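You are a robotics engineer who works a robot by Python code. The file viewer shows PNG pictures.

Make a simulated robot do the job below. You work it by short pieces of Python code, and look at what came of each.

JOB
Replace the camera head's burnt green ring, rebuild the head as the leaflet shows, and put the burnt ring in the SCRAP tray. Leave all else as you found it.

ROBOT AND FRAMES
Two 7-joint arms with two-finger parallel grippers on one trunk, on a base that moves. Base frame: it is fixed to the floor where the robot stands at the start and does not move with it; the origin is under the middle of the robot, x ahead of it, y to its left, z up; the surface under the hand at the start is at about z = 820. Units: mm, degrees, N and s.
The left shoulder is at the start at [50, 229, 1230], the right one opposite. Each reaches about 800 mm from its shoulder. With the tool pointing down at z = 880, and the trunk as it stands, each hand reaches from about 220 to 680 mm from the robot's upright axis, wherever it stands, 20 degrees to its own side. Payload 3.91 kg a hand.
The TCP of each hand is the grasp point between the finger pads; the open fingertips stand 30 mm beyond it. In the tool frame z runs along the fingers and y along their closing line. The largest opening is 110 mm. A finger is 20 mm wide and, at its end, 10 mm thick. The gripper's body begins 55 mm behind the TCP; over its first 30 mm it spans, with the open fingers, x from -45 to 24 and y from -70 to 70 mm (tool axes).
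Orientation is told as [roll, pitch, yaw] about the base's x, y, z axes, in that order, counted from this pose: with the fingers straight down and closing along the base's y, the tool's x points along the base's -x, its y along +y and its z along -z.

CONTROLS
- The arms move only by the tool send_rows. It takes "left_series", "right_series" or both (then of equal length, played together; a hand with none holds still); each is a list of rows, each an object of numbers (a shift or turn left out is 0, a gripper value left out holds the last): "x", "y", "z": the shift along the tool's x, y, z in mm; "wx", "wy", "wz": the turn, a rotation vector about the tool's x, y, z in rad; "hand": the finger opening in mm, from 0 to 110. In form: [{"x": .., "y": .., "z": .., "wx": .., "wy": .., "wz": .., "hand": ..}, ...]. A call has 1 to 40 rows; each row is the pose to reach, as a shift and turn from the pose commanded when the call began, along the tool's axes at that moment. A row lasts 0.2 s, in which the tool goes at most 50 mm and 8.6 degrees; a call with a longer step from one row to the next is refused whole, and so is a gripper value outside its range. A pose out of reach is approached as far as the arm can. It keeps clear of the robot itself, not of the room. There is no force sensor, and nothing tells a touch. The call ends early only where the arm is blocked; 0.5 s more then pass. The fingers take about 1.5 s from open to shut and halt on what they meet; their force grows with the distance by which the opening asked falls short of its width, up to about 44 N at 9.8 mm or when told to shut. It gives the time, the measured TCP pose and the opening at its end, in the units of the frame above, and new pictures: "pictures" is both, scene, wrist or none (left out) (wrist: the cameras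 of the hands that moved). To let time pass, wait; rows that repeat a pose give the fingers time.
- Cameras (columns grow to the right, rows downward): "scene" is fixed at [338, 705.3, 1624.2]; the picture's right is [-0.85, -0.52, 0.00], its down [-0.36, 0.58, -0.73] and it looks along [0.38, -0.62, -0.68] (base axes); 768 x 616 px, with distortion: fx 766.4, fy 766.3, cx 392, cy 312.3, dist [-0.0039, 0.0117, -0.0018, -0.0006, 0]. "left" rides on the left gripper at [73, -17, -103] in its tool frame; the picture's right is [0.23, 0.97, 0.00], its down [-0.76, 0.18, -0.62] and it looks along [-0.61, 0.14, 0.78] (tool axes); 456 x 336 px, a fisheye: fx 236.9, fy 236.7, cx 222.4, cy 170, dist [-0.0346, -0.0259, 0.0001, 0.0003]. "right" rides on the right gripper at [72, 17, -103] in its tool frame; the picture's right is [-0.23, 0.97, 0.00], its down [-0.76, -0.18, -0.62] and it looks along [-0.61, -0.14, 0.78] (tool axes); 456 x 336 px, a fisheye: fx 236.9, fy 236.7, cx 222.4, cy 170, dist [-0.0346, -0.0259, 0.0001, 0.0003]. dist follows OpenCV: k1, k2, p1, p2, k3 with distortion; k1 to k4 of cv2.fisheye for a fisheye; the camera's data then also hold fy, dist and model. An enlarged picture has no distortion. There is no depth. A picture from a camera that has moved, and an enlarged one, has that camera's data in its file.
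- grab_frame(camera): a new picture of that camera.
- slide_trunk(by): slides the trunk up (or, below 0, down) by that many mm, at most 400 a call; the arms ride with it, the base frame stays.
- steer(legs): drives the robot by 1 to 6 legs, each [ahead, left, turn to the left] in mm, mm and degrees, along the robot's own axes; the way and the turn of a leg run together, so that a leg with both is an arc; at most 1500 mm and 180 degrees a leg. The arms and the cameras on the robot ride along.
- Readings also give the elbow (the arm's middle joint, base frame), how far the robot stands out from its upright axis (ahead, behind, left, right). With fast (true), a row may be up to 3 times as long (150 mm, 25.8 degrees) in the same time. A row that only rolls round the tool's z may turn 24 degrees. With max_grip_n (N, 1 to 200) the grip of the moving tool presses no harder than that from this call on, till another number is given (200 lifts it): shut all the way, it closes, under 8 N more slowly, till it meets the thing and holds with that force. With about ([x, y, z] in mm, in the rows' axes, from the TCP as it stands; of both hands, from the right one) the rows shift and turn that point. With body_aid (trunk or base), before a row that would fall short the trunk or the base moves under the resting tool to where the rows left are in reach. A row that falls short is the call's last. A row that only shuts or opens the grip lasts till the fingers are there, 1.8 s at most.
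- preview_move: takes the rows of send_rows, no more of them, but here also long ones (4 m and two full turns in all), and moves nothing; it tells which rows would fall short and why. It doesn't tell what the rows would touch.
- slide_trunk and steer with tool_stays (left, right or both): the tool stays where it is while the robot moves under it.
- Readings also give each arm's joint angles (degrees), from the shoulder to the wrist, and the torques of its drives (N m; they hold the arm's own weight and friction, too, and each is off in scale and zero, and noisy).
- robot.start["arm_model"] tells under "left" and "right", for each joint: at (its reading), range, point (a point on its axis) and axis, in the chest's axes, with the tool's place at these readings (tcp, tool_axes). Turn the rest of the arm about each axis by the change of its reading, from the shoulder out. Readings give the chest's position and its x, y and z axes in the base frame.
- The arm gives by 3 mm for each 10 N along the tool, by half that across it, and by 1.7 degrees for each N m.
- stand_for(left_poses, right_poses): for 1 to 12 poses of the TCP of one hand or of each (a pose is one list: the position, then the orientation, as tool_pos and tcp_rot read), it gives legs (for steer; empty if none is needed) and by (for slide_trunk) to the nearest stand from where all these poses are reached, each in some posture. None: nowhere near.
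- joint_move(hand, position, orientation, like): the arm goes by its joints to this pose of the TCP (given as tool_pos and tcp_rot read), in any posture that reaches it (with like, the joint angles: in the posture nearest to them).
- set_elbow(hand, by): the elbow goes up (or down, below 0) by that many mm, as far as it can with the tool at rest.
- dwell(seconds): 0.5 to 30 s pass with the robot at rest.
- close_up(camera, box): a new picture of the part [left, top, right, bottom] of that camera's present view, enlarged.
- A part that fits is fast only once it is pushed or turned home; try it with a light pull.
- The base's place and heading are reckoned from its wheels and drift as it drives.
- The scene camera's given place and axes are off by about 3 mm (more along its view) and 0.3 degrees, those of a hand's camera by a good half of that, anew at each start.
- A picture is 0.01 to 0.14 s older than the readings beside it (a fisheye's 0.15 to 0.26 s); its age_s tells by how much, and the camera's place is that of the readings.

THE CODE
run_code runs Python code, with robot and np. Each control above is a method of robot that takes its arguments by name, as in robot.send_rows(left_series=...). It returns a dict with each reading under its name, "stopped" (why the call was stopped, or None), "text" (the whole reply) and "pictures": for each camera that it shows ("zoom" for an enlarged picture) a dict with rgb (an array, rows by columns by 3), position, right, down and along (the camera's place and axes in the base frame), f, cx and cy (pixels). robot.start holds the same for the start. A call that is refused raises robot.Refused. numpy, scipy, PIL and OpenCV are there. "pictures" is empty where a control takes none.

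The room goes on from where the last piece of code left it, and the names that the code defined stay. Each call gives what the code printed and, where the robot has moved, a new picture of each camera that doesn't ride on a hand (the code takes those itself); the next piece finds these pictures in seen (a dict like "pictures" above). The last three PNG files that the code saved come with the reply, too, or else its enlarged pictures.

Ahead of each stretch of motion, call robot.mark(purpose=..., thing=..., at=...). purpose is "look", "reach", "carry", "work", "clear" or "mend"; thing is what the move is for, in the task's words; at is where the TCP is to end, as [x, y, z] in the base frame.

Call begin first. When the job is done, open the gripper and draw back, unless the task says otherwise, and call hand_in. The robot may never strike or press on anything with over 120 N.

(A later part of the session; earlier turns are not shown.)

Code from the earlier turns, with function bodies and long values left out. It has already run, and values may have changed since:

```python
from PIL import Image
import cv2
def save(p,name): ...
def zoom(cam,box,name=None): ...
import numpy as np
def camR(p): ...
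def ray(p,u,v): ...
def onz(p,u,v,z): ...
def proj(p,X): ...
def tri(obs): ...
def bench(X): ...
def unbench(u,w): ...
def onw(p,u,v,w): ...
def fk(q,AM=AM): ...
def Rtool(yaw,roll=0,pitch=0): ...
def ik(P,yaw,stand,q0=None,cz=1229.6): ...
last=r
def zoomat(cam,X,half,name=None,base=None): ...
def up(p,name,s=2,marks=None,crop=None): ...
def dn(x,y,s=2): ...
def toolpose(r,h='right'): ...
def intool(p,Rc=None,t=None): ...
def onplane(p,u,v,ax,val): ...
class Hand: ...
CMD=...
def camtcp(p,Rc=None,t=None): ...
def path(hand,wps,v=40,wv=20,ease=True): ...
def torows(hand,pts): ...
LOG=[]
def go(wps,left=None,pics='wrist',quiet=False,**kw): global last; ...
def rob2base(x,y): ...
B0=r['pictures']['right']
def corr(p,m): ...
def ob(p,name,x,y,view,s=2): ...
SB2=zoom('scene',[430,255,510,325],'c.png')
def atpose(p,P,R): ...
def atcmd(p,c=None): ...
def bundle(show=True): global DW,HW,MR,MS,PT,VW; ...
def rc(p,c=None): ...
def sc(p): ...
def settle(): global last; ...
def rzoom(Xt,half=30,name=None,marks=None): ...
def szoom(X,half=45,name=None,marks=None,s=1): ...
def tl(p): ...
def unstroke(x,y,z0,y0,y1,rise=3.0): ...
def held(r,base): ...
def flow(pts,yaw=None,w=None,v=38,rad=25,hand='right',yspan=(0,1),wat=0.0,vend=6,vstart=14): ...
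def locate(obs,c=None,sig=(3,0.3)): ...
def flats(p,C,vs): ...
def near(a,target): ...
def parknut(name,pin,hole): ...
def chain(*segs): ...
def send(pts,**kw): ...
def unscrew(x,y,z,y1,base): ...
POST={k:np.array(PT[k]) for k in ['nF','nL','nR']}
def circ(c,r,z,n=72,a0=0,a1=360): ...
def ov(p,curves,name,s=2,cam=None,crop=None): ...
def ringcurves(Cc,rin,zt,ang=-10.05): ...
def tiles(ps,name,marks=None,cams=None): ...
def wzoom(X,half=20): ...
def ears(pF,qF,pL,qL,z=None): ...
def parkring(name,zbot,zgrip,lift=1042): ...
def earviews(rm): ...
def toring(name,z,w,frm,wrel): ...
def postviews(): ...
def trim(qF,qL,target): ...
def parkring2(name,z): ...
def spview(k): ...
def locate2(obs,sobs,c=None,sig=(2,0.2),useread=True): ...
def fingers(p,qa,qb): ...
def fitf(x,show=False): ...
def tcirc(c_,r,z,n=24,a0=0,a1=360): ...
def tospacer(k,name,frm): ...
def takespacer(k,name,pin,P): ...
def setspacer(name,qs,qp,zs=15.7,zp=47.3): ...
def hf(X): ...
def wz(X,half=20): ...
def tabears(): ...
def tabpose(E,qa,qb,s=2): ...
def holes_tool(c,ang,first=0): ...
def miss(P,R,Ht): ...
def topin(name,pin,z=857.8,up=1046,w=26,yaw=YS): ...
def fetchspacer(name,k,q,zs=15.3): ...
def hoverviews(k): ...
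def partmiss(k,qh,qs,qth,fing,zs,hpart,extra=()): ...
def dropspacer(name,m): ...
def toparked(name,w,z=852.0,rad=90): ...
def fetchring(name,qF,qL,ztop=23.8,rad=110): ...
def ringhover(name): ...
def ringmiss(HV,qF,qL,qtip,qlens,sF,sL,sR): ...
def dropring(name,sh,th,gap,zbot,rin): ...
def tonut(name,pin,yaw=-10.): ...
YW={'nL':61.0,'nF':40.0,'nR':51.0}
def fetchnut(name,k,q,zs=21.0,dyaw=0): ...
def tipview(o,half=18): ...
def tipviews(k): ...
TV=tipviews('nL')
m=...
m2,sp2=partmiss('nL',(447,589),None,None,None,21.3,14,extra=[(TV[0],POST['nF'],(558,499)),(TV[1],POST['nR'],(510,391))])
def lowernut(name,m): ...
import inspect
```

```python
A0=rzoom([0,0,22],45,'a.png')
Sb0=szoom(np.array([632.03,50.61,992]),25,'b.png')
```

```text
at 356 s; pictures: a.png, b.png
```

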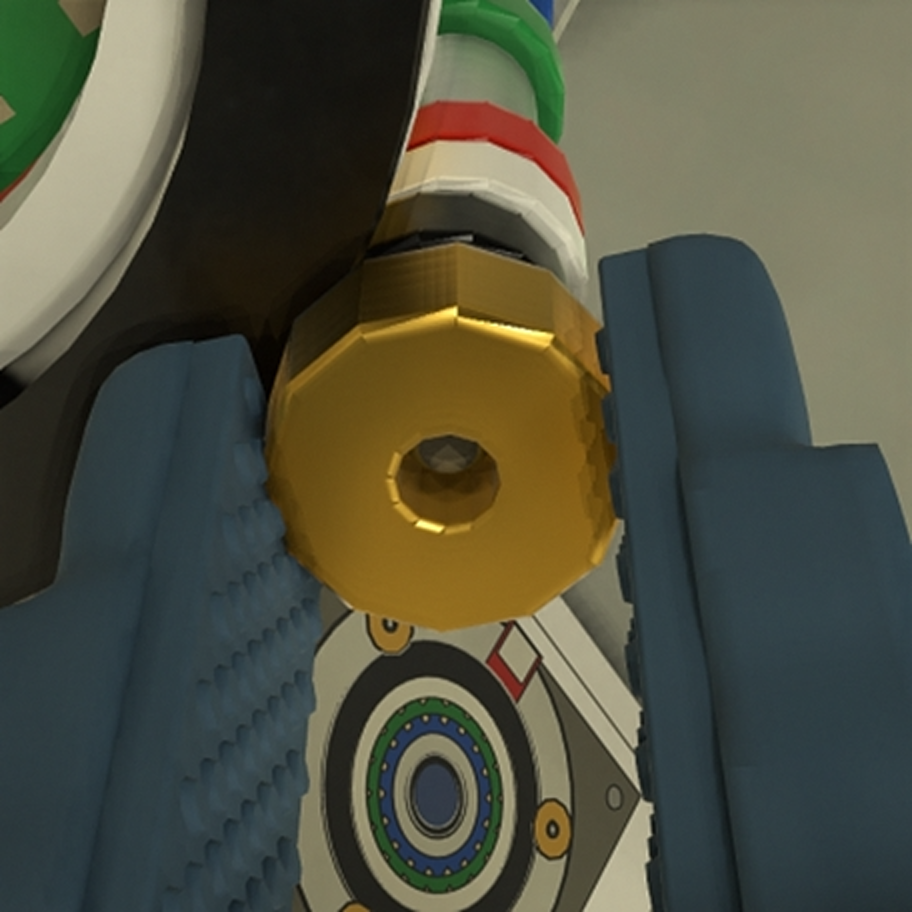

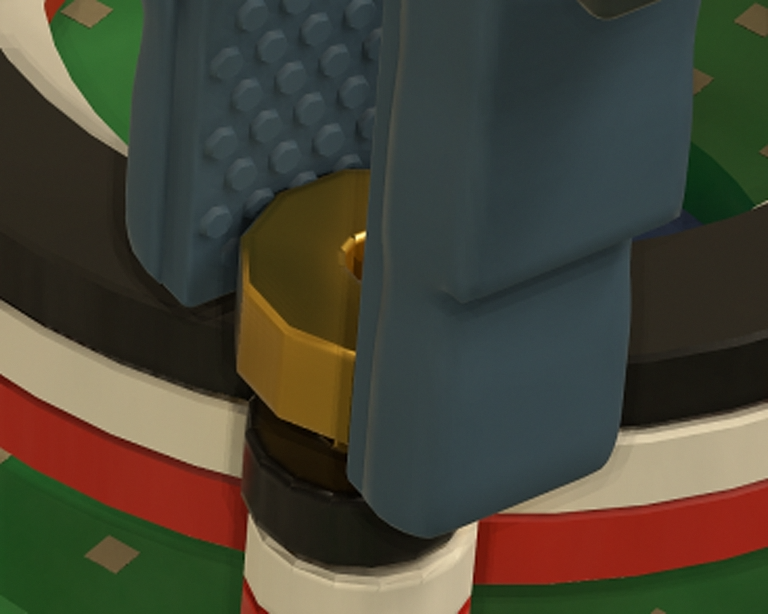

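```python
for c,r,ct in LOG:
    for k,X in POST.items():
        if np.linalg.norm(c['P'][:2]-X[:2])<6 and c['P'][2]<1040 and r['t']<140:
            print(k,r['t'],c['P'],round(c['yaw'],1),c['w'],np.round(np.array(r['right_tool_pos'])-c['P'],1),r['right_width'],r['right_joint torques'])
print()
for c,r,ct in LOG[-4:]:
    print(r['t'],c['P'],round(c['yaw'],1),c['w'],np.round(np.array(r['right_tool_pos'])-c['P'],1),r['right_width'],r['right_joint torques'])
```

```text
nL 10.2 [ 632.4   50.1 1014.5] -233.3 36 [ 1.1 -1.1 -0.8] 35.7 [13.74, -0.8, 6.36, -0.76, -0.46, -0.18, 0.26]
nL 11.5 [ 632.4   50.1 1014.5] -233.3 0 [ 0.9 -1.1 -0.4] 22.8 [13.84, -0.32, 6.45, -0.58, -0.53, -0.31, 0.3]
nL 14.5 [ 632.4   50.1 1014.5] 36.7 0 [-0.5 -0.7  1.3] 22.8 [12.83, 0.26, 5.83, -1.47, -0.97, -0.18, 0.22]
nL 21.9 [ 632.4   50.1 1018.5] 36.7 0 [ 0.9 -0.5 -1.1] 21.3 [14.4, 1.4, 6.91, -1.01, -0.32, 0.68, 0.22]
nL 29.2 [ 632.4   50.1 1019.4] 36.7 0 [ 0.4 -0.8 -1.5] 22.1 [16.69, -0.37, 8.99, -0.81, -0.79, -0.25, 0.25]
nL 37.0 [ 632.4    50.1  1019.92] 61.7 0 [ 0.5 -1.7 -0.7] 22.3 [16.78, -0.11, 9.44, -1.11, -0.84, -0.54, 0.23]
nL 44.6 [ 632.4    50.1  1020.82] 61.7 0 [ 0.1 -0.7  0.4] 22.4 [14.04, 0.16, 6.16, -0.05, -0.19, 0.27, 0.29]
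nF 59.3 [ 719.72  -23.25 1014.4 ] -263.3 36 [ 1.7  0.4 -0.4] 36.5 [13.92, -0.74, 6.53, -1.17, -0.36, -0.09, 0.24]
nF 63.3 [ 719.42  -23.25 1015.24] 40.7 0 [ 2.   0.3 -0.1] 21.2 [15.34, 0.11, 7.51, -0.73, -0.53, 0.37, 0.24]
nF 71.0 [ 719.42  -23.25 1016.16] 40.7 0 [ 0.7  0.4 -0.2] 22.4 [14.55, 0.05, 6.97, -1.83, -1.05, -0.36, 0.25]
nF 78.7 [ 719.42  -23.25 1017.08] 40.7 0 [ 0.6 -0.7  0.4] 22.3 [12.84, -0.5, 6.26, -1.09, -0.45, -0.52, 0.23]
nF 86.4 [ 719.42  -23.25 1020.19] 40.7 0 [ 0.9  0.6 -0.9] 21.1 [16.23, 0.15, 8.35, -1.14, -0.6, -0.16, 0.3]
nF 94.1 [ 719.42  -23.25 1021.11] 40.7 0 [0.3 0.7 0.6] 22.7 [13.74, -0.46, 6.82, -1.04, -0.39, -0.18, 0.29]
nR 106.8 [ 612.21  -62.14 1014.4 ] -263.3 36 [0.6 1.8 0.3] 36.4 [9.88, 0.02, 6.11, -0.84, -0.48, -0.23, 0.32]
nR 111.1 [ 611.8   -63.37 1015.27] 51.7 0 [1.4 1.4 0.7] 21.2 [9.61, 1.18, 5.62, -1.52, -0.76, 0.68, 0.23]
nR 118.8 [ 611.8   -63.37 1016.19] 51.7 0 [1.5 0.3 0.3] 22.7 [10.54, 0.14, 6.7, -1.26, -0.65, 0.21, 0.24]
nR 126.7 [ 611.8   -63.37 1017.11] 51.7 0 [ 0.3 -0.9  1.1] 22.2 [10.6, 0.04, 6.66, -1.68, -1.15, 0.28, 0.25]
nR 134.4 [ 611.8   -63.37 1018.02] 51.7 0 [1.1 0.5 0.5] 21.3 [9.79, -0.4, 5.91, -1.03, -0.77, 0.27, 0.22]

347.9 [ 728.19 -177.59  859.  ] -10.0 36 [ 0.  -1.2  0.3] 36.2 [11.6, 4.85, 5.64, -0.41, -0.43, -0.21, 0.3]
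349.1 [ 727.72 -175.57  859.  ] -10.0 0 [ 1.1 -2.1  0.9] 22.2 [11.16, 4.34, 5.22, 0.23, -0.19, -0.11, 0.29]
353.4 [ 632.03   50.61 1031.6 ] 61.0 0 [ 1.9 -2.6  0.3] 22.1 [13.61, 1.16, 6.38, 0.22, -0.43, -0.23, 0.32]
355.3 [ 632.16   52.36 1016.23] 61.0 0 [ 1.7 -0.3  2.2] 21.9 [12.6, -0.22, 6.05, -0.58, -0.63, -0.66, 0.24]
at 356 s; pictures: none, as the robot has not moved
```

```python
robot.mark(purpose='work',thing='first nut',at=[632.2,51.2,1015.2])
go([dict(P=[632.2,51.2,1015.2],yaw=-269,wv=22.5)],pics='none')
A1=rzoom([0,0,22],45,'a.png')
Sb1=szoom(np.array([632.03,50.61,992]),25,'b.png')
```

```text
t=359.3 cmd=[ 632.2   51.2 1015.2] yaw=-269.0 err=[1.4 0.1 3.1] rot=[0.1, -0.1],-0.1 w=21.4 stop=None
   q=[69.4, 53.8, -68.5, 108.6, -99.9, 97.9, 165.4] tq=[11.81, 2.98, 5.31, 0.61, -0.16, 0.51, 0.33] el=[542.8, -234.8, 1170.6] chest=[132.1, 92.9, 1231.9]
at 359 s; pictures: scene, a.png, b.png
```

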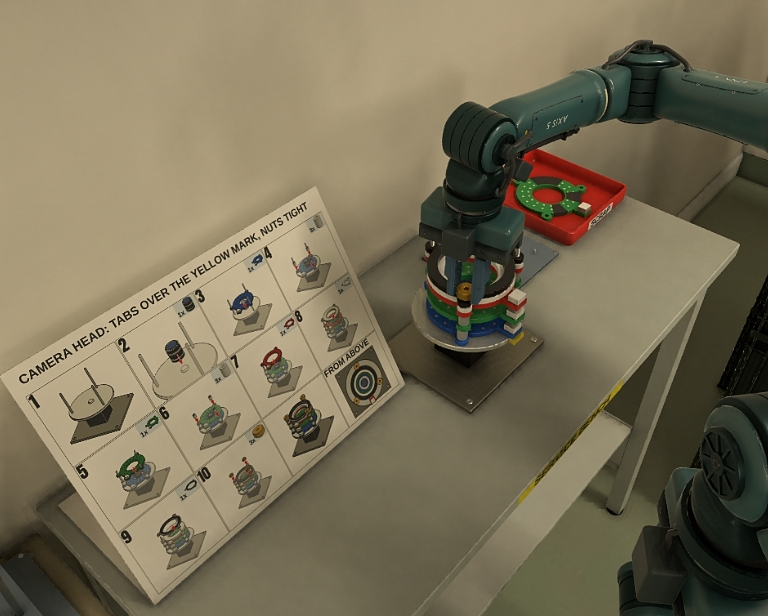

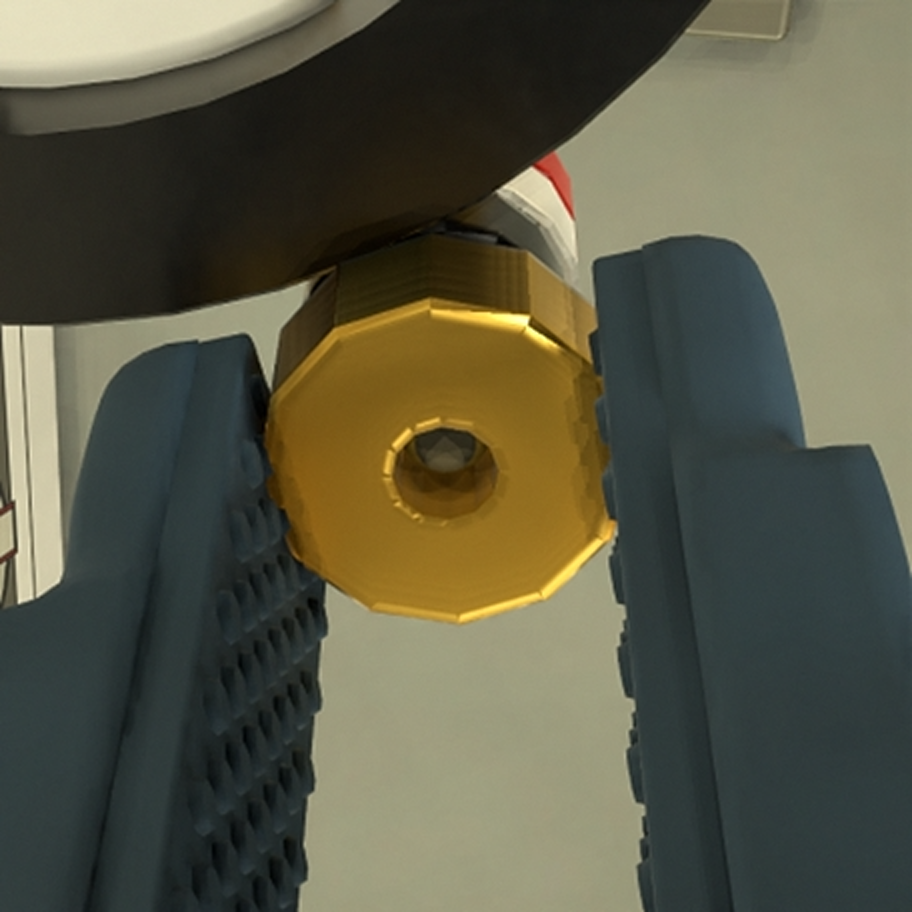

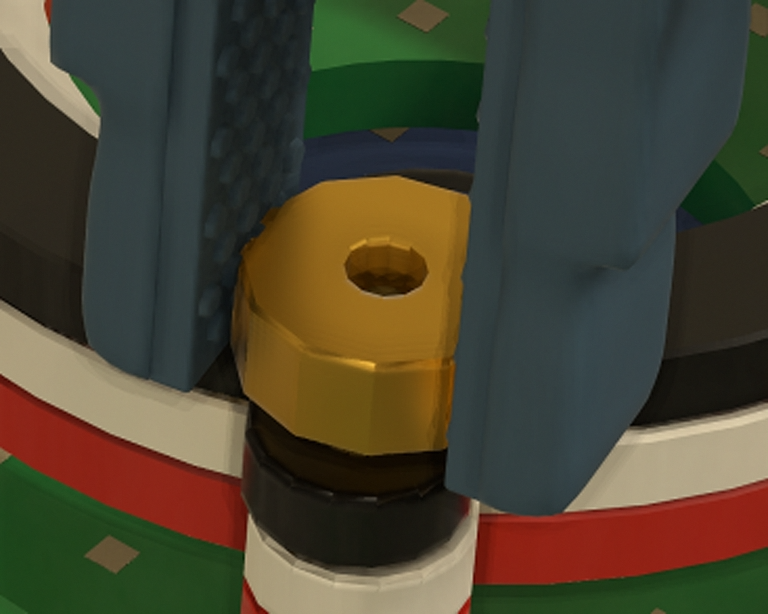

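```python
def stroke(k,xy,z,deg=330,quiet=False,y0=None):
    y0=YW[k] if y0 is None else y0
    return go([dict(w=31,n=1),dict(P=[*xy,z],yaw=y0,wv=23.6),dict(w=0,n=1),dict(P=[*xy,z-deg/360.],yaw=y0-deg,wv=23.6)],pics='none',quiet=quiet)
robot.mark(purpose='work',thing='first nut',at=[632.0,50.9,1014.8])
stroke('nL',(632.0,50.9),1015.7)
A2=rzoom([0,0,22],45,'a.png')
Sb2=szoom(np.array([632.03,50.61,992]),25,'b.png')
```

```text
t=366.5 cmd=[ 632.     50.9  1014.78] yaw=-269.0 err=[ 0.1  -0.4   1.22] rot=[-0.2, -0.1],-0.1 w=22.6 stop=None
   q=[69.2, 54.1, -68.9, 108.8, -100.4, 97.5, 165.5] tq=[12.46, 0.78, 6.03, 1.04, 0.16, 0.2, 0.33] el=[543.4, -234.9, 1172.7] chest=[132.6, 92.1, 1232.7]
at 367 s; pictures: scene, a.png, b.png
```

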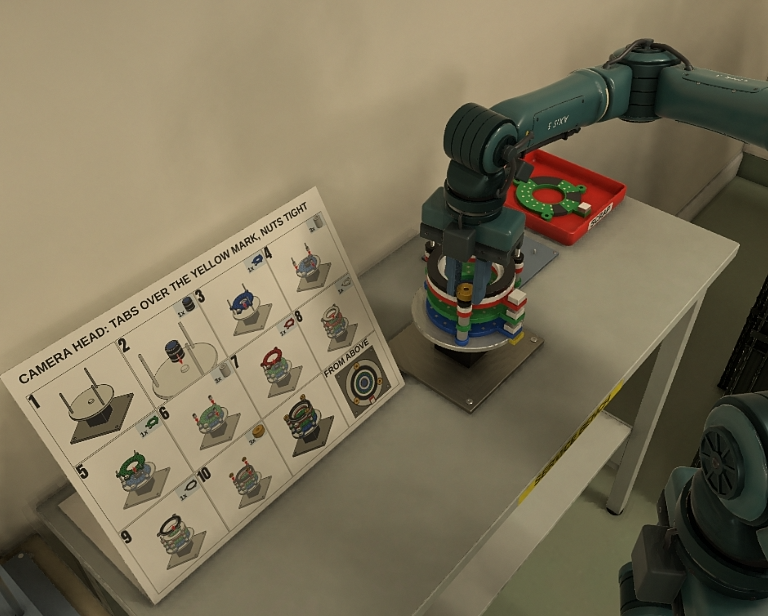

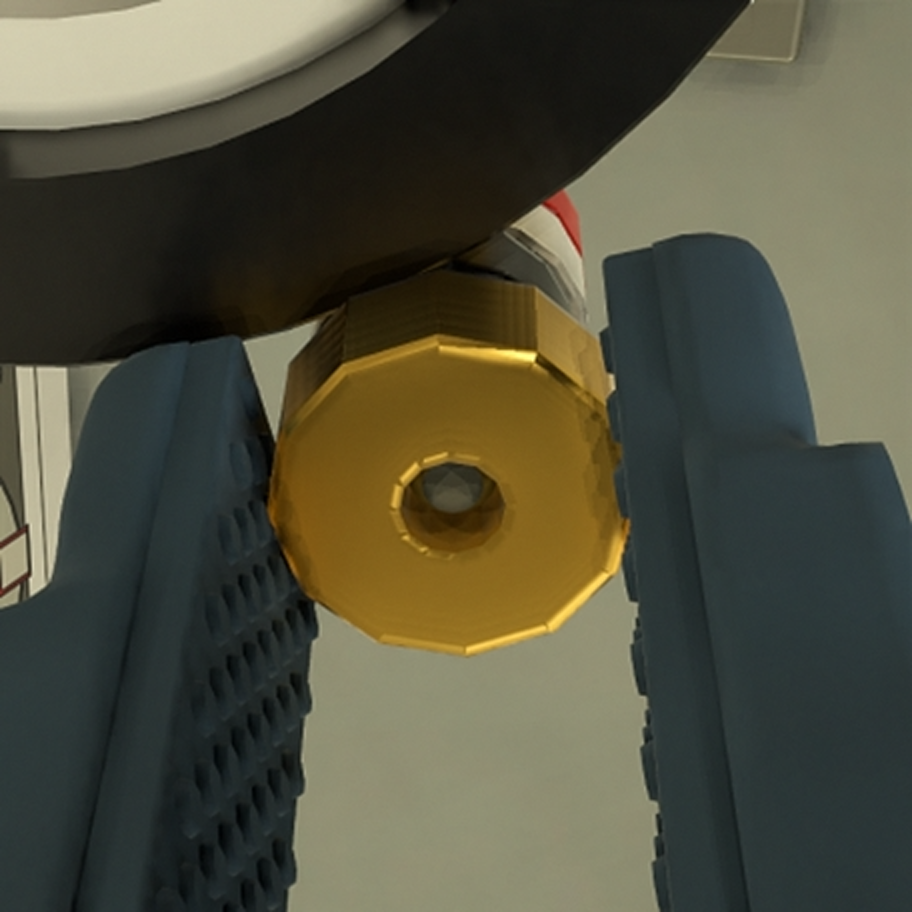

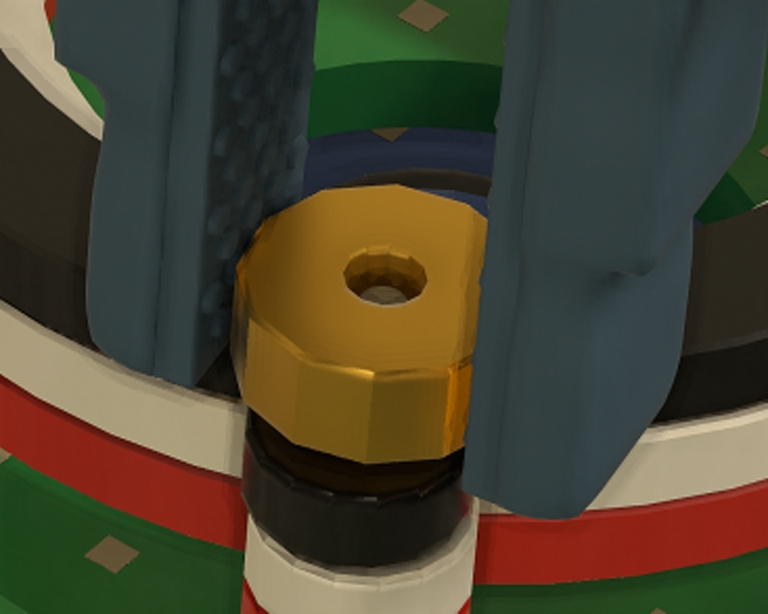

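```python
def warp_to(ref,tgt):
    # same camera centre: homography by the cameras' data
    K=lambda p:np.array([[p['f'],0,p['cx']],[0,p.get('fy',p['f']),p['cy']],[0,0,1]])
    H=K(tgt)@camR(tgt)@camR(ref).T@np.linalg.inv(K(ref))
    return cv2.warpPerspective(ref['rgb'],H,(tgt['rgb'].shape[1],tgt['rgb'].shape[0]),flags=cv2.INTER_CUBIC)
Wr=warp_to(SB2,Sb2)
Image.fromarray(np.hstack([Wr[100:600,150:620],Sb2['rgb'][100:600,150:620]])).save('b.png')
for z in (993.5,994.5,995.5,996.5): print(z,proj(sc(Sb2),[*POST['nL'][:2],z]))
```

```text
993.5 [[380.7  299.22]]
994.5 [[381.51 289.94]]
995.5 [[382.33 280.66]]
996.5 [[383.14 271.36]]
at 367 s; pictures: b.png
```

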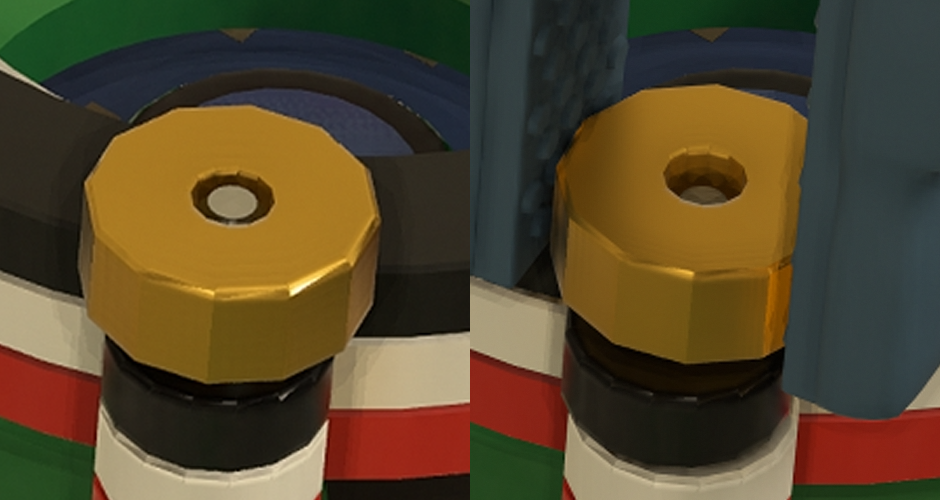

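```python
robot.mark(purpose='work',thing='first nut',at=[632.0,50.9,1013.6])
r=stroke('nL',(632.0,50.9),1015.2)
if not r['stopped']:
    stroke('nL',(632.0,50.9),1014.5)
A3=rzoom([0,0,22],45,'a.png')
Sb3=szoom(np.array([632.03,50.61,992]),25)
Image.fromarray(np.hstack([Wr[100:600,150:620],Sb3['rgb'][100:600,150:620]])).save('b.png')
```

```text
t=373.8 cmd=[ 632.     50.9  1014.28] yaw=-269.0 err=[ 0.2  -1.4   1.02] rot=[-0.2, 0.0],-0.3 w=22.4 stop=None
   q=[68.8, 54.0, -68.8, 108.7, -100.6, 97.4, 165.4] tq=[12.28, 0.38, 5.98, 0.94, -0.15, -0.49, 0.32] el=[540.7, -235.6, 1169.8] chest=[131.7, 92.1, 1234.2]
t=381.3 cmd=[ 632.     50.9  1013.58] yaw=-269.0 err=[ 1.   -2.4   1.72] rot=[0.0, 0.2],0.1 w=21.0 stop=None
   q=[68.9, 54.0, -69.4, 108.5, -100.7, 97.0, 165.1] tq=[13.19, 2.14, 6.49, 0.49, -0.38, -0.18, 0.32] el=[541.0, -232.9, 1173.4] chest=[132.2, 93.2, 1236.8]
at 381 s; pictures: scene, a.png, b.png
```

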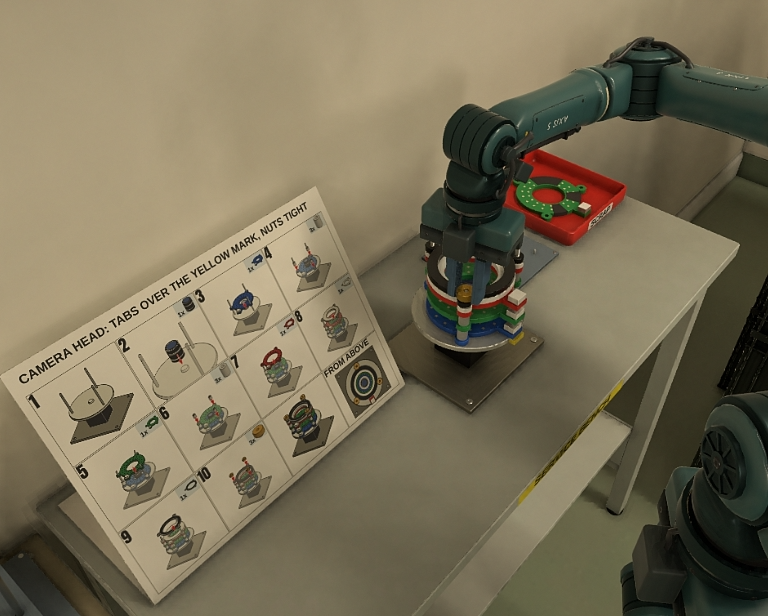

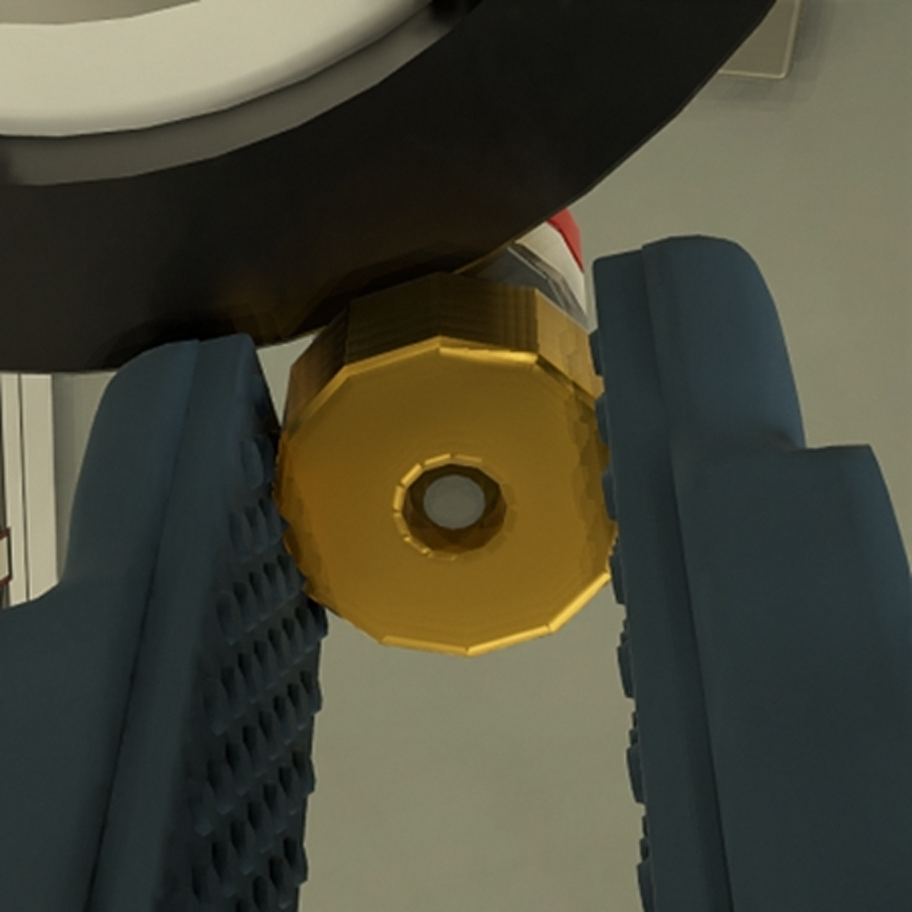

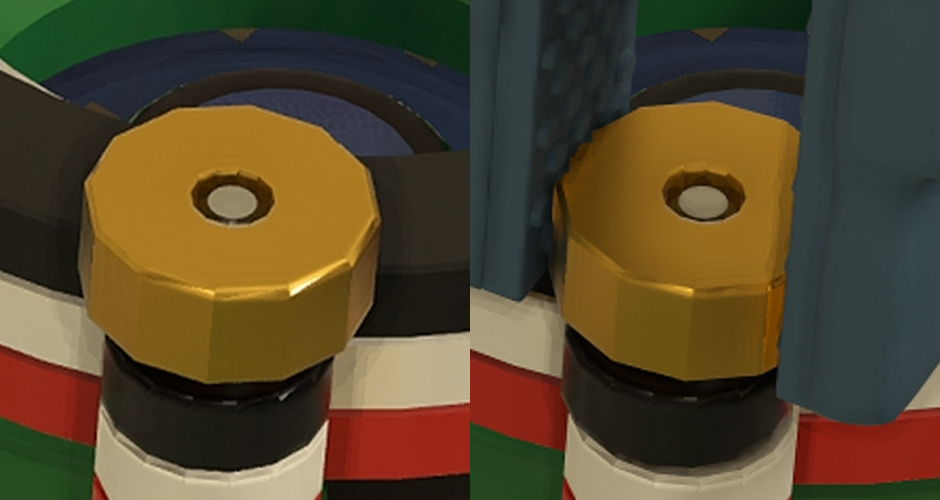

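```python
robot.mark(purpose='work',thing='first nut',at=[632.0,50.9,1013.5])
stroke('nL',(632.0,50.9),1014.0,deg=60,y0=-29)
def snug(k,step=14,lim=0.75,ymin=None):
    ymin=YW[k]-330 if ymin is None else ymin
    while CMD['right']['yaw']-step>=ymin-1e-6:
        c=CMD['right']
        r=go([dict(P=c['P']-[0,0,step/360],yaw=c['yaw']-step,n=1)],pics='none',quiet=True)
        ey=(r['right_tcp_rot'][2]-CMD['right']['yaw']+180)%360-180
        print(r['t'],CMD['right']['yaw'],round(ey,1),r['right_width'],r['right_joint torques'],r['stopped'])
        if r['stopped'] or r['right_joint torques'][6]>lim: break
if last['right_joint torques'][6]<0.6:
    snug('nL',ymin=-29-180)
A4=rzoom([0,0,22],45,'a.png')
Sb4=szoom(np.array([632.03,50.61,992]),25)
Image.fromarray(np.hstack([Wr[100:600,150:620],Sb4['rgb'][100:600,150:620]])).save('b.png')
```

```text
t=385.8 cmd=[ 632.     50.9  1013.83] yaw=-89.0 err=[ 2.   -0.4   1.77] rot=[-0.1, 0.0],0.1 w=22.6 stop=None
   q=[74.3, 54.9, -75.7, 108.5, -98.0, 94.1, -14.4] tq=[13.46, 0.91, 6.47, -0.1, -0.37, -0.17, 0.35] el=[543.6, -235.3, 1184.9] chest=[132.0, 93.3, 1233.5]
386.4 -103.0 0.1 22.6 [13.17, 0.87, 6.49, 0.18, -0.43, -0.11, 0.34] None
386.9 -117.0 -0.2 22.6 [13.35, 0.32, 6.31, 0.79, 0.0, -0.38, 0.36] None
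387.5 -131.0 -0.3 22.6 [12.71, 0.07, 6.01, 0.99, 0.1, -0.2, 0.37] None
388.1 -145.0 -0.1 22.6 [13.15, 0.54, 6.62, 1.22, -0.12, -0.61, 0.35] None
388.7 -159.0 0.1 22.6 [13.16, 0.87, 6.23, 0.34, -0.29, -0.09, 0.36] None
389.3 -173.0 0.0 22.6 [12.5, 1.55, 5.98, 0.96, -0.01, 0.17, 0.38] None
389.8 -187.0 0.2 22.6 [13.06, 1.33, 6.4, 0.28, -0.41, -0.02, 0.4] None
390.4 -201.0 0.2 22.6 [13.02, 1.05, 6.48, 0.27, -0.41, -0.12, 0.47] None
at 390 s; pictures: scene, a.png, b.png
```

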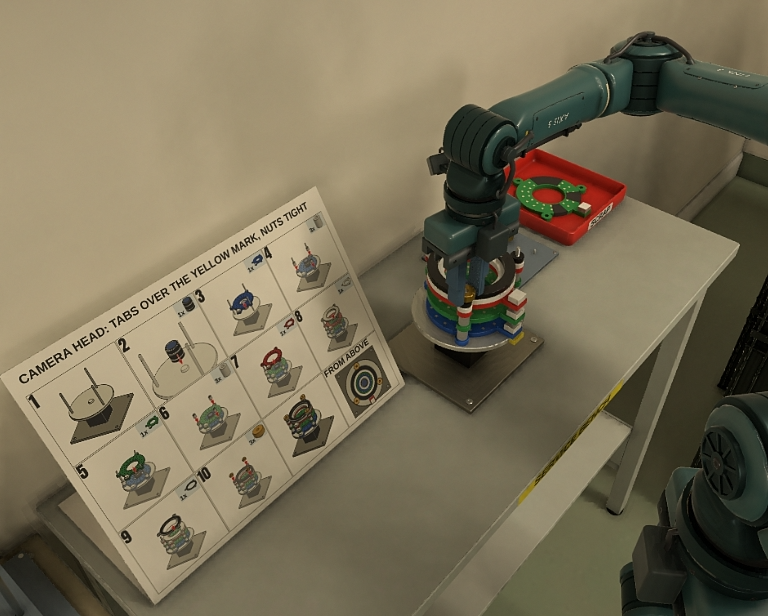

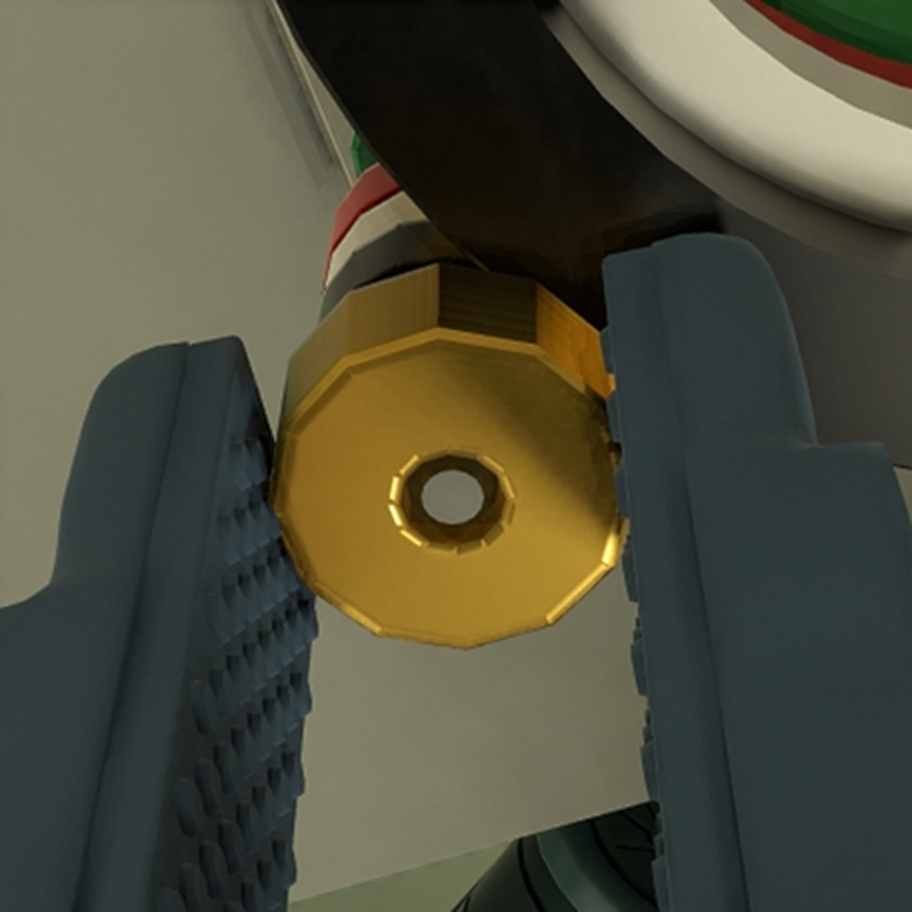

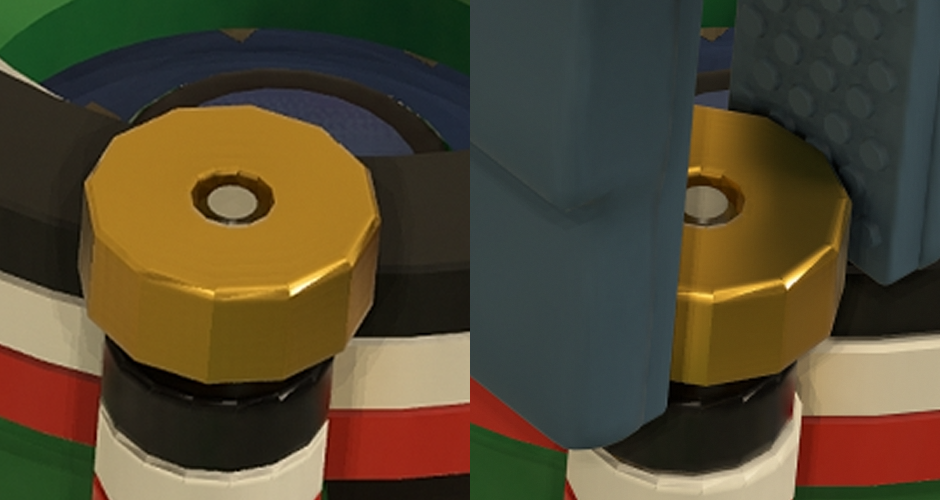

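```python
snug('nL',step=11,lim=0.75)
A5=rzoom([0,0,22],45,'a.png')
Sb5=szoom(np.array([632.03,50.61,992]),25)
Image.fromarray(np.hstack([Wr[100:600,150:620],Sb5['rgb'][100:600,150:620]])).save('b.png')
```

```text
391.0 -212.0 0.4 22.3 [12.81, 2.18, 6.12, 0.45, -0.21, 0.19, 0.46] None
391.5 -223.0 0.1 21.3 [13.05, 1.41, 6.14, 0.31, -0.33, 0.04, 0.35] None
392.1 -234.0 0.3 21.2 [13.15, 2.27, 6.34, -0.63, -0.64, 0.28, 0.54] None
392.6 -245.0 0.4 21.2 [13.01, 2.24, 6.43, 0.1, -0.53, -0.15, 0.59] None
393.1 -256.0 0.5 21.2 [13.29, 1.63, 6.56, 0.03, -0.5, -0.07, 0.67] None
393.7 -267.0 0.4 21.2 [12.49, 2.41, 5.89, 0.76, -0.05, 0.04, 0.7] None
at 394 s; pictures: scene, a.png, b.png
```

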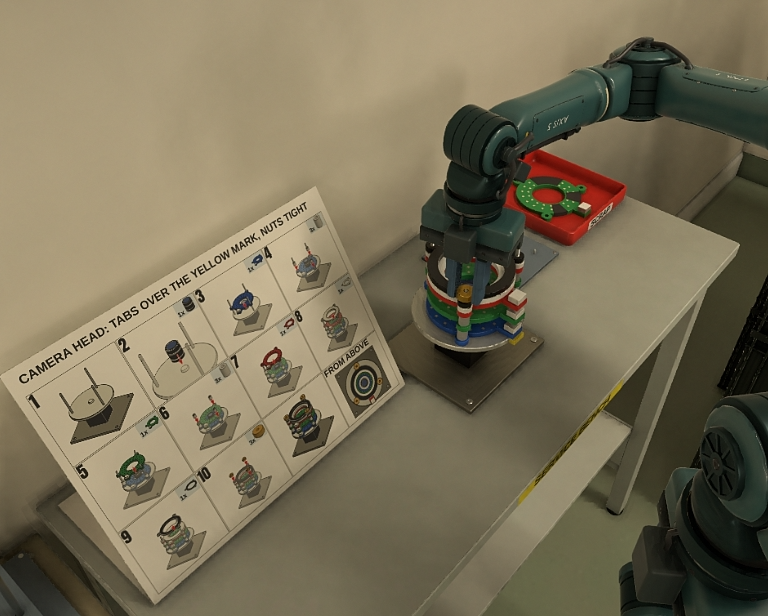

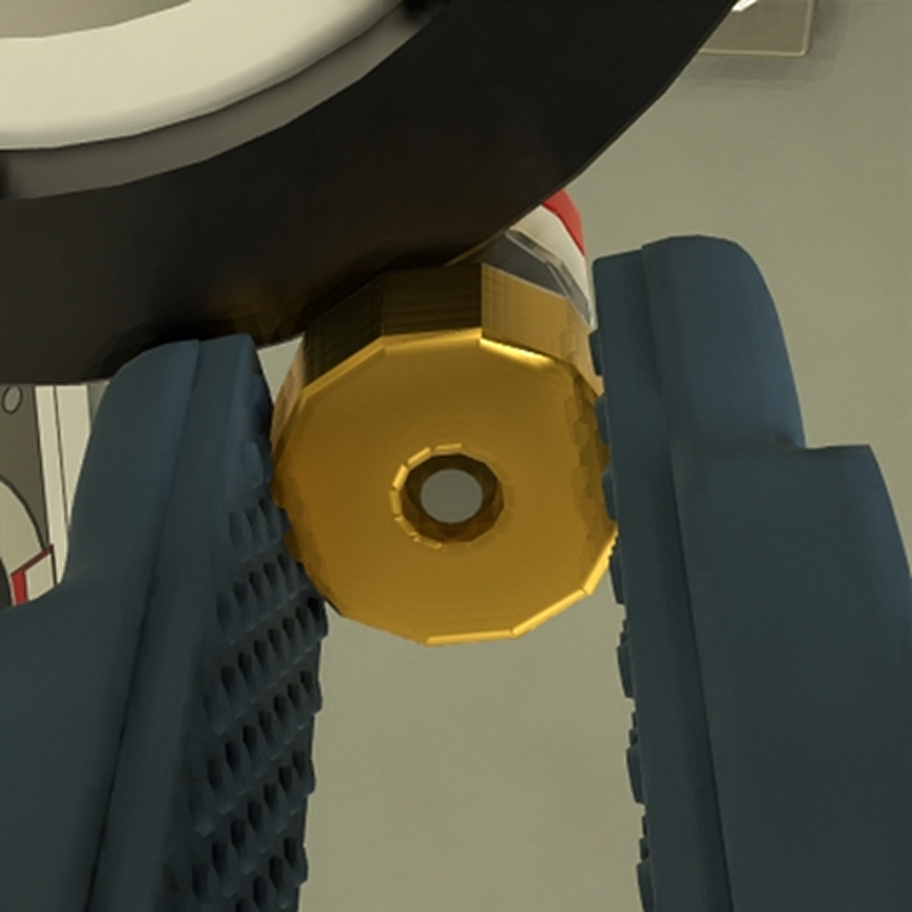

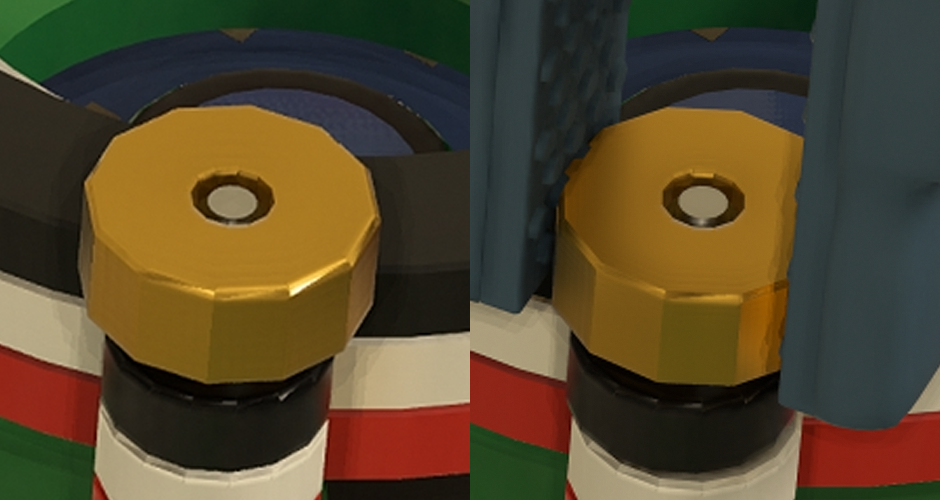

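```python
def prof(im,x0,x1,y0,y1): return im[y0:y1,x0:x1].astype(float).mean(axis=(1,2))
def shift(a,b,box):
    x0,y0,x1,y1=box
    A=cv2.cvtColor(a,cv2.COLOR_RGB2GRAY).astype(np.float32); B=cv2.cvtColor(b,cv2.COLOR_RGB2GRAY).astype(np.float32)
    m=10; T=A[y0:y1,x0:x1]; S=B[y0-m:y1+m,x0-m:x1+m]
    R=cv2.matchTemplate(S,T,cv2.TM_CCOEFF_NORMED); j,i=np.unravel_index(R.argmax(),R.shape)
    sub=lambda l,c,r:0.5*(l-r)/(l-2*c+r)
    try: return round(i-m+sub(R[j,i-1],R[j,i],R[j,i+1]),2),round(j-m+sub(R[j-1,i],R[j,i],R[j+1,i]),2),round(float(R.max()),3)
    except: return i-m,j-m,float(R.max())
for n,S in [('Sb1',Sb1),('Sb2',Sb2),('Sb3',Sb3),('Sb5',Sb5)]:
    print(n,'ear',shift(Wr,S['rgb'],(255,520,440,595)),'holetop',shift(Wr,S['rgb'],(335,262,430,283)),'tip',shift(Wr,S['rgb'],(362,282,402,318)),'pad',shift(Wr,S['rgb'],(90,535,140,575)))
Image.fromarray(cv2.resize(np.hstack([Wr[250:350,320:440],Sb3['rgb'][250:350,320:440],Sb5['rgb'][250:350,320:440]]),None,fx=3,fy=3,interpolation=cv2.INTER_CUBIC)).save('a.png')
Image.fromarray(cv2.resize(np.hstack([Wr[440:610,230:480],Sb5['rgb'][440:610,230:480]]),None,fx=2,fy=2,interpolation=cv2.INTER_CUBIC)).save('b.png')
```

```text
Sb1 ear (np.float64(-2.76), np.float64(2.85), 0.966) holetop (np.float64(1.0), np.float64(-3.2), 0.609) tip (np.float64(5.84), np.float64(6.22), 0.648) pad (np.float64(8.27), np.float64(-1.53), 0.968)
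Sb2 ear (np.float64(-1.25), np.float64(3.86), 0.969) holetop (np.float64(-0.2), np.float64(-1.74), 0.642) tip (np.int64(10), np.int64(10), 0.5465104579925537) pad (np.float64(8.26), np.float64(-1.57), 0.97)
Sb3 ear (np.float64(-1.16), np.float64(3.88), 0.968) holetop (np.float64(-0.21), np.float64(-2.98), 0.956) tip (np.float64(0.96), np.float64(-0.14), 0.962) pad (np.float64(8.21), np.float64(-1.55), 0.969)
Sb5 ear (np.float64(2.19), np.float64(8.2), 0.972) holetop (np.float64(0.8), np.float64(2.41), 0.913) tip (np.float64(0.77), np.float64(0.12), 0.983) pad (np.int64(10), np.int64(-1), 0.972786009311676)
at 394 s; pictures: a.png, b.png
```

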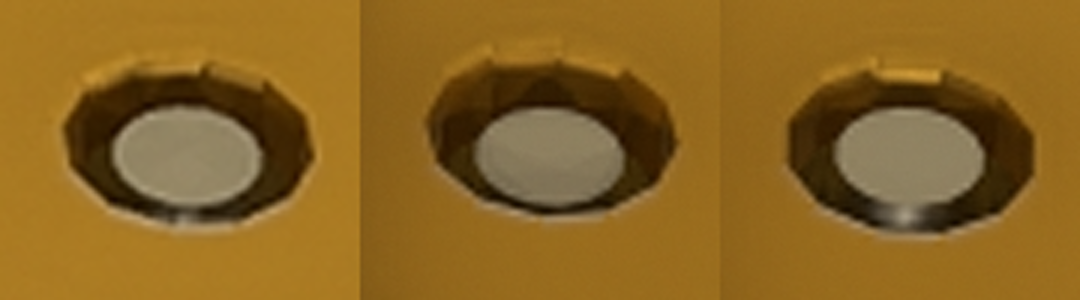

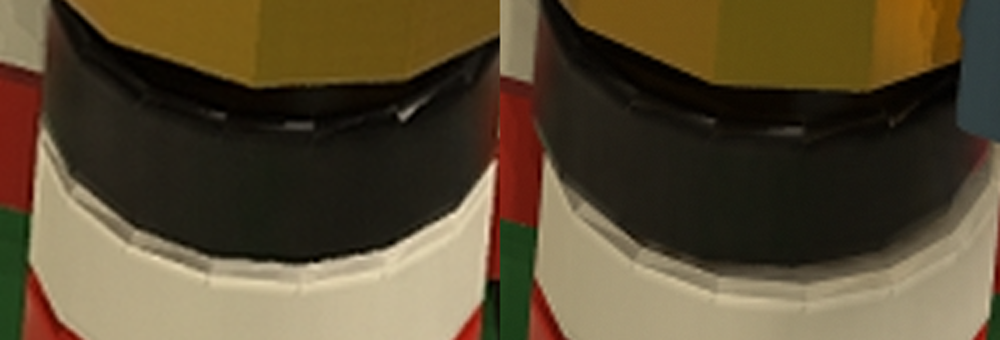

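```python
robot.mark(purpose='clear',thing='first nut',at=[632.0,50.9,1030])
go([dict(w=32,n=1)],pics='none')
V=tonut('second nut',(1,1))
Sb6=szoom(np.array([632.03,50.61,992]),25)
print(shift(Wr,Sb6['rgb'],(335,262,430,283)),shift(Wr,Sb6['rgb'],(362,282,402,318)))
Image.fromarray(np.hstack([Wr[100:600,150:620],Sb6['rgb'][100:600,150:620]])).save('b.png')
```

```text
t=394.2 cmd=[ 632.     50.9  1013.34] yaw=-267.0 err=[-0.3  -2.    1.86] rot=[-0.1, 0.1],-0.2 w=32.3 stop=None
   q=[69.5, 54.2, -69.9, 108.9, -100.5, 96.8, 163.6] tq=[13.22, 1.16, 6.22, 0.06, -0.43, -0.13, 0.32] el=[543.8, -235.3, 1174.6] chest=[131.6, 92.8, 1235.0]
40
t=402.7 cmd=[ 718.91 -226.72  859.  ] yaw=-10.0 err=[ 1.99 -0.78  0.4 ] rot=[0.0, 0.1],-0.1 w=36.3 stop=None
   q=[53.9, 75.3, -79.0, 77.2, -93.5, 64.8, -143.6] tq=[10.4, 6.91, 5.6, -0.25, -0.41, -0.14, 0.32] el=[471.1, -328.5, 1178.6] chest=[133.2, 93.8, 1234.6]
(np.float64(2.55), np.float64(2.79), 0.816) (np.float64(0.79), np.float64(0.17), 0.984)
at 403 s; pictures: scene, a.png, b.png
```

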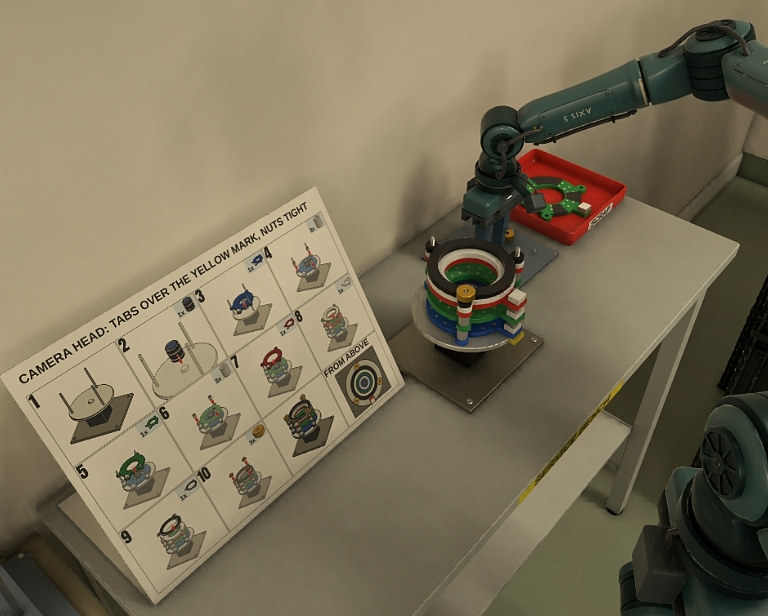

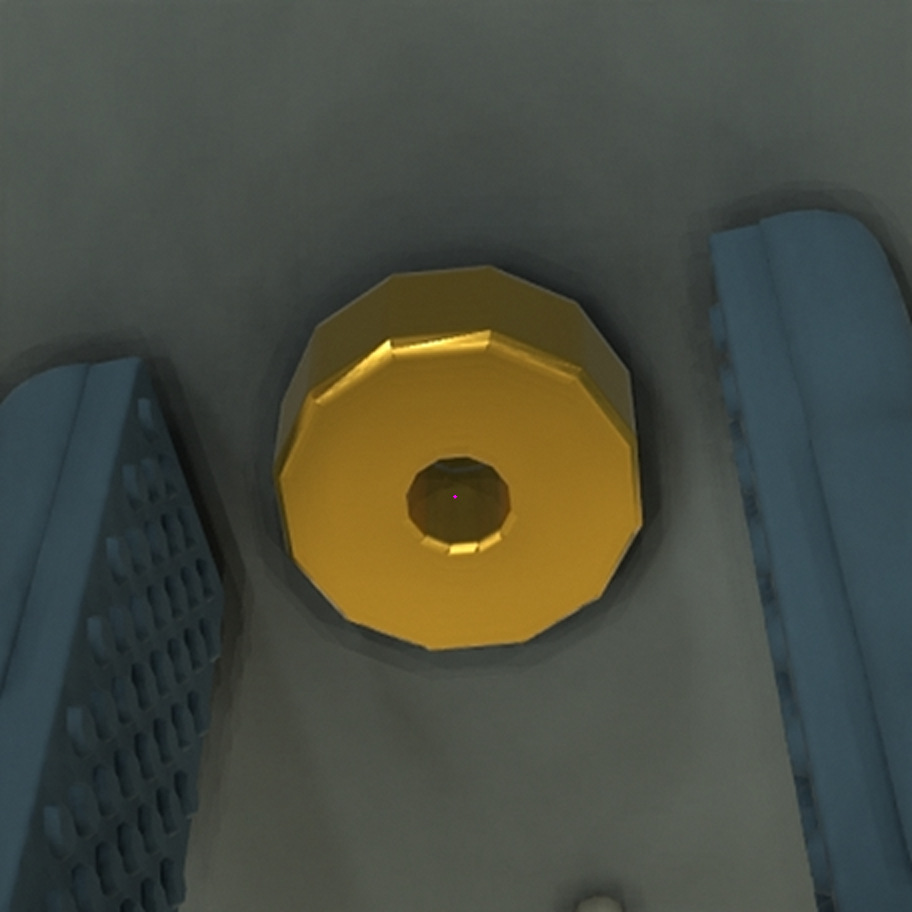

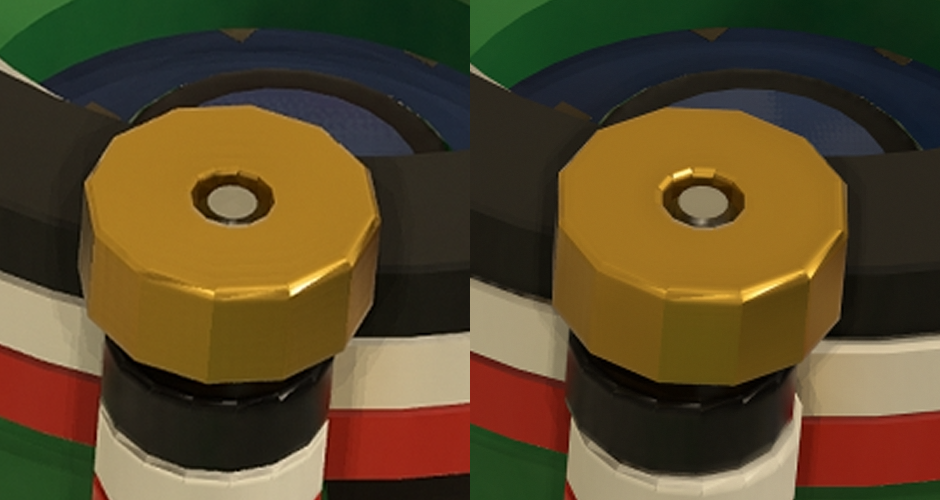

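```python
def fetchnut(name,k,q,zs=21.0,dyaw=0):
    s=onplane(tl(V),*dn(*q),2,zs); s[2]=0; print(s)
    t=CMD['right']['P']+Rtool(CMD['right']['yaw'])@s
    robot.mark(purpose='reach',thing=name,at=list(t))
    go([dict(P=t,yaw=CMD['right']['yaw']+dyaw,w=31,n=2 if abs(dyaw)>8 else 1),dict(w=0,n=1)],pics='none')
    if not 20<last['right_width']<24.5: print('odd width'); return None,None
    X=POST[k]; zh=993.4+3.2+zs+14
    robot.mark(purpose='carry',thing=name,at=[X[0],X[1],1018])
    send(chain(dict(pts=[[t[0],t[1],900]],vstart=6,vend=22),dict(pts=[[t[0],t[1],1056],[X[0],X[1],1056],[X[0],X[1],zh]],yaw=YW[k],rad=[36,12],vstart=28,vend=3,yspan=(0.1,0.8)))); settle()
    a=rzoom([0,0,35],46); ov(a,[circ(POST[k],9.3,979.6,24),circ(POST[k],2.05,993.4,8)],'a.png',cam=rc(a))
    b=szoom(POST[k]+[0,0,12],25,'b.png',[POST[k]])
    others=[o for o in POST if o!=k]
    for o in others: print(o,proj(rc(B0),POST[o]))
    return a,b
V,SV=fetchnut('second nut','nF',(459,502),dyaw=15)
```

```text
[-0.61  0.14  0.  ]
t=404.4 cmd=[ 719.53 -226.68  859.  ] yaw=5.0 err=[0.37 0.08 2.1 ] rot=[0.0, 0.1],0.0 w=21.2 stop=None
   q=[53.7, 75.4, -78.7, 77.4, -93.7, 65.0, -158.6] tq=[10.53, 7.08, 5.63, -0.76, -0.4, -0.12, 0.31] el=[467.5, -329.4, 1179.3] chest=[133.1, 93.9, 1234.6]
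t=408.5 cmd=[ 719.52  -22.95 1031.6 ] yaw=40.0 err=[ 0.98 -0.55  0.7 ] rot=[0.1, 0.0],-0.1 w=21.2 stop=None
   q=[74.7, 59.5, -71.0, 91.9, -97.4, 96.0, -164.4] tq=[14.01, 2.29, 6.39, 0.37, -0.39, -0.21, 0.33] el=[533.1, -257.1, 1195.0] chest=[132.0, 93.6, 1232.0]
nL [[370.13  78.86]]
nR [[246.53 -38.67]]
at 409 s; pictures: scene, a.png, b.png
```

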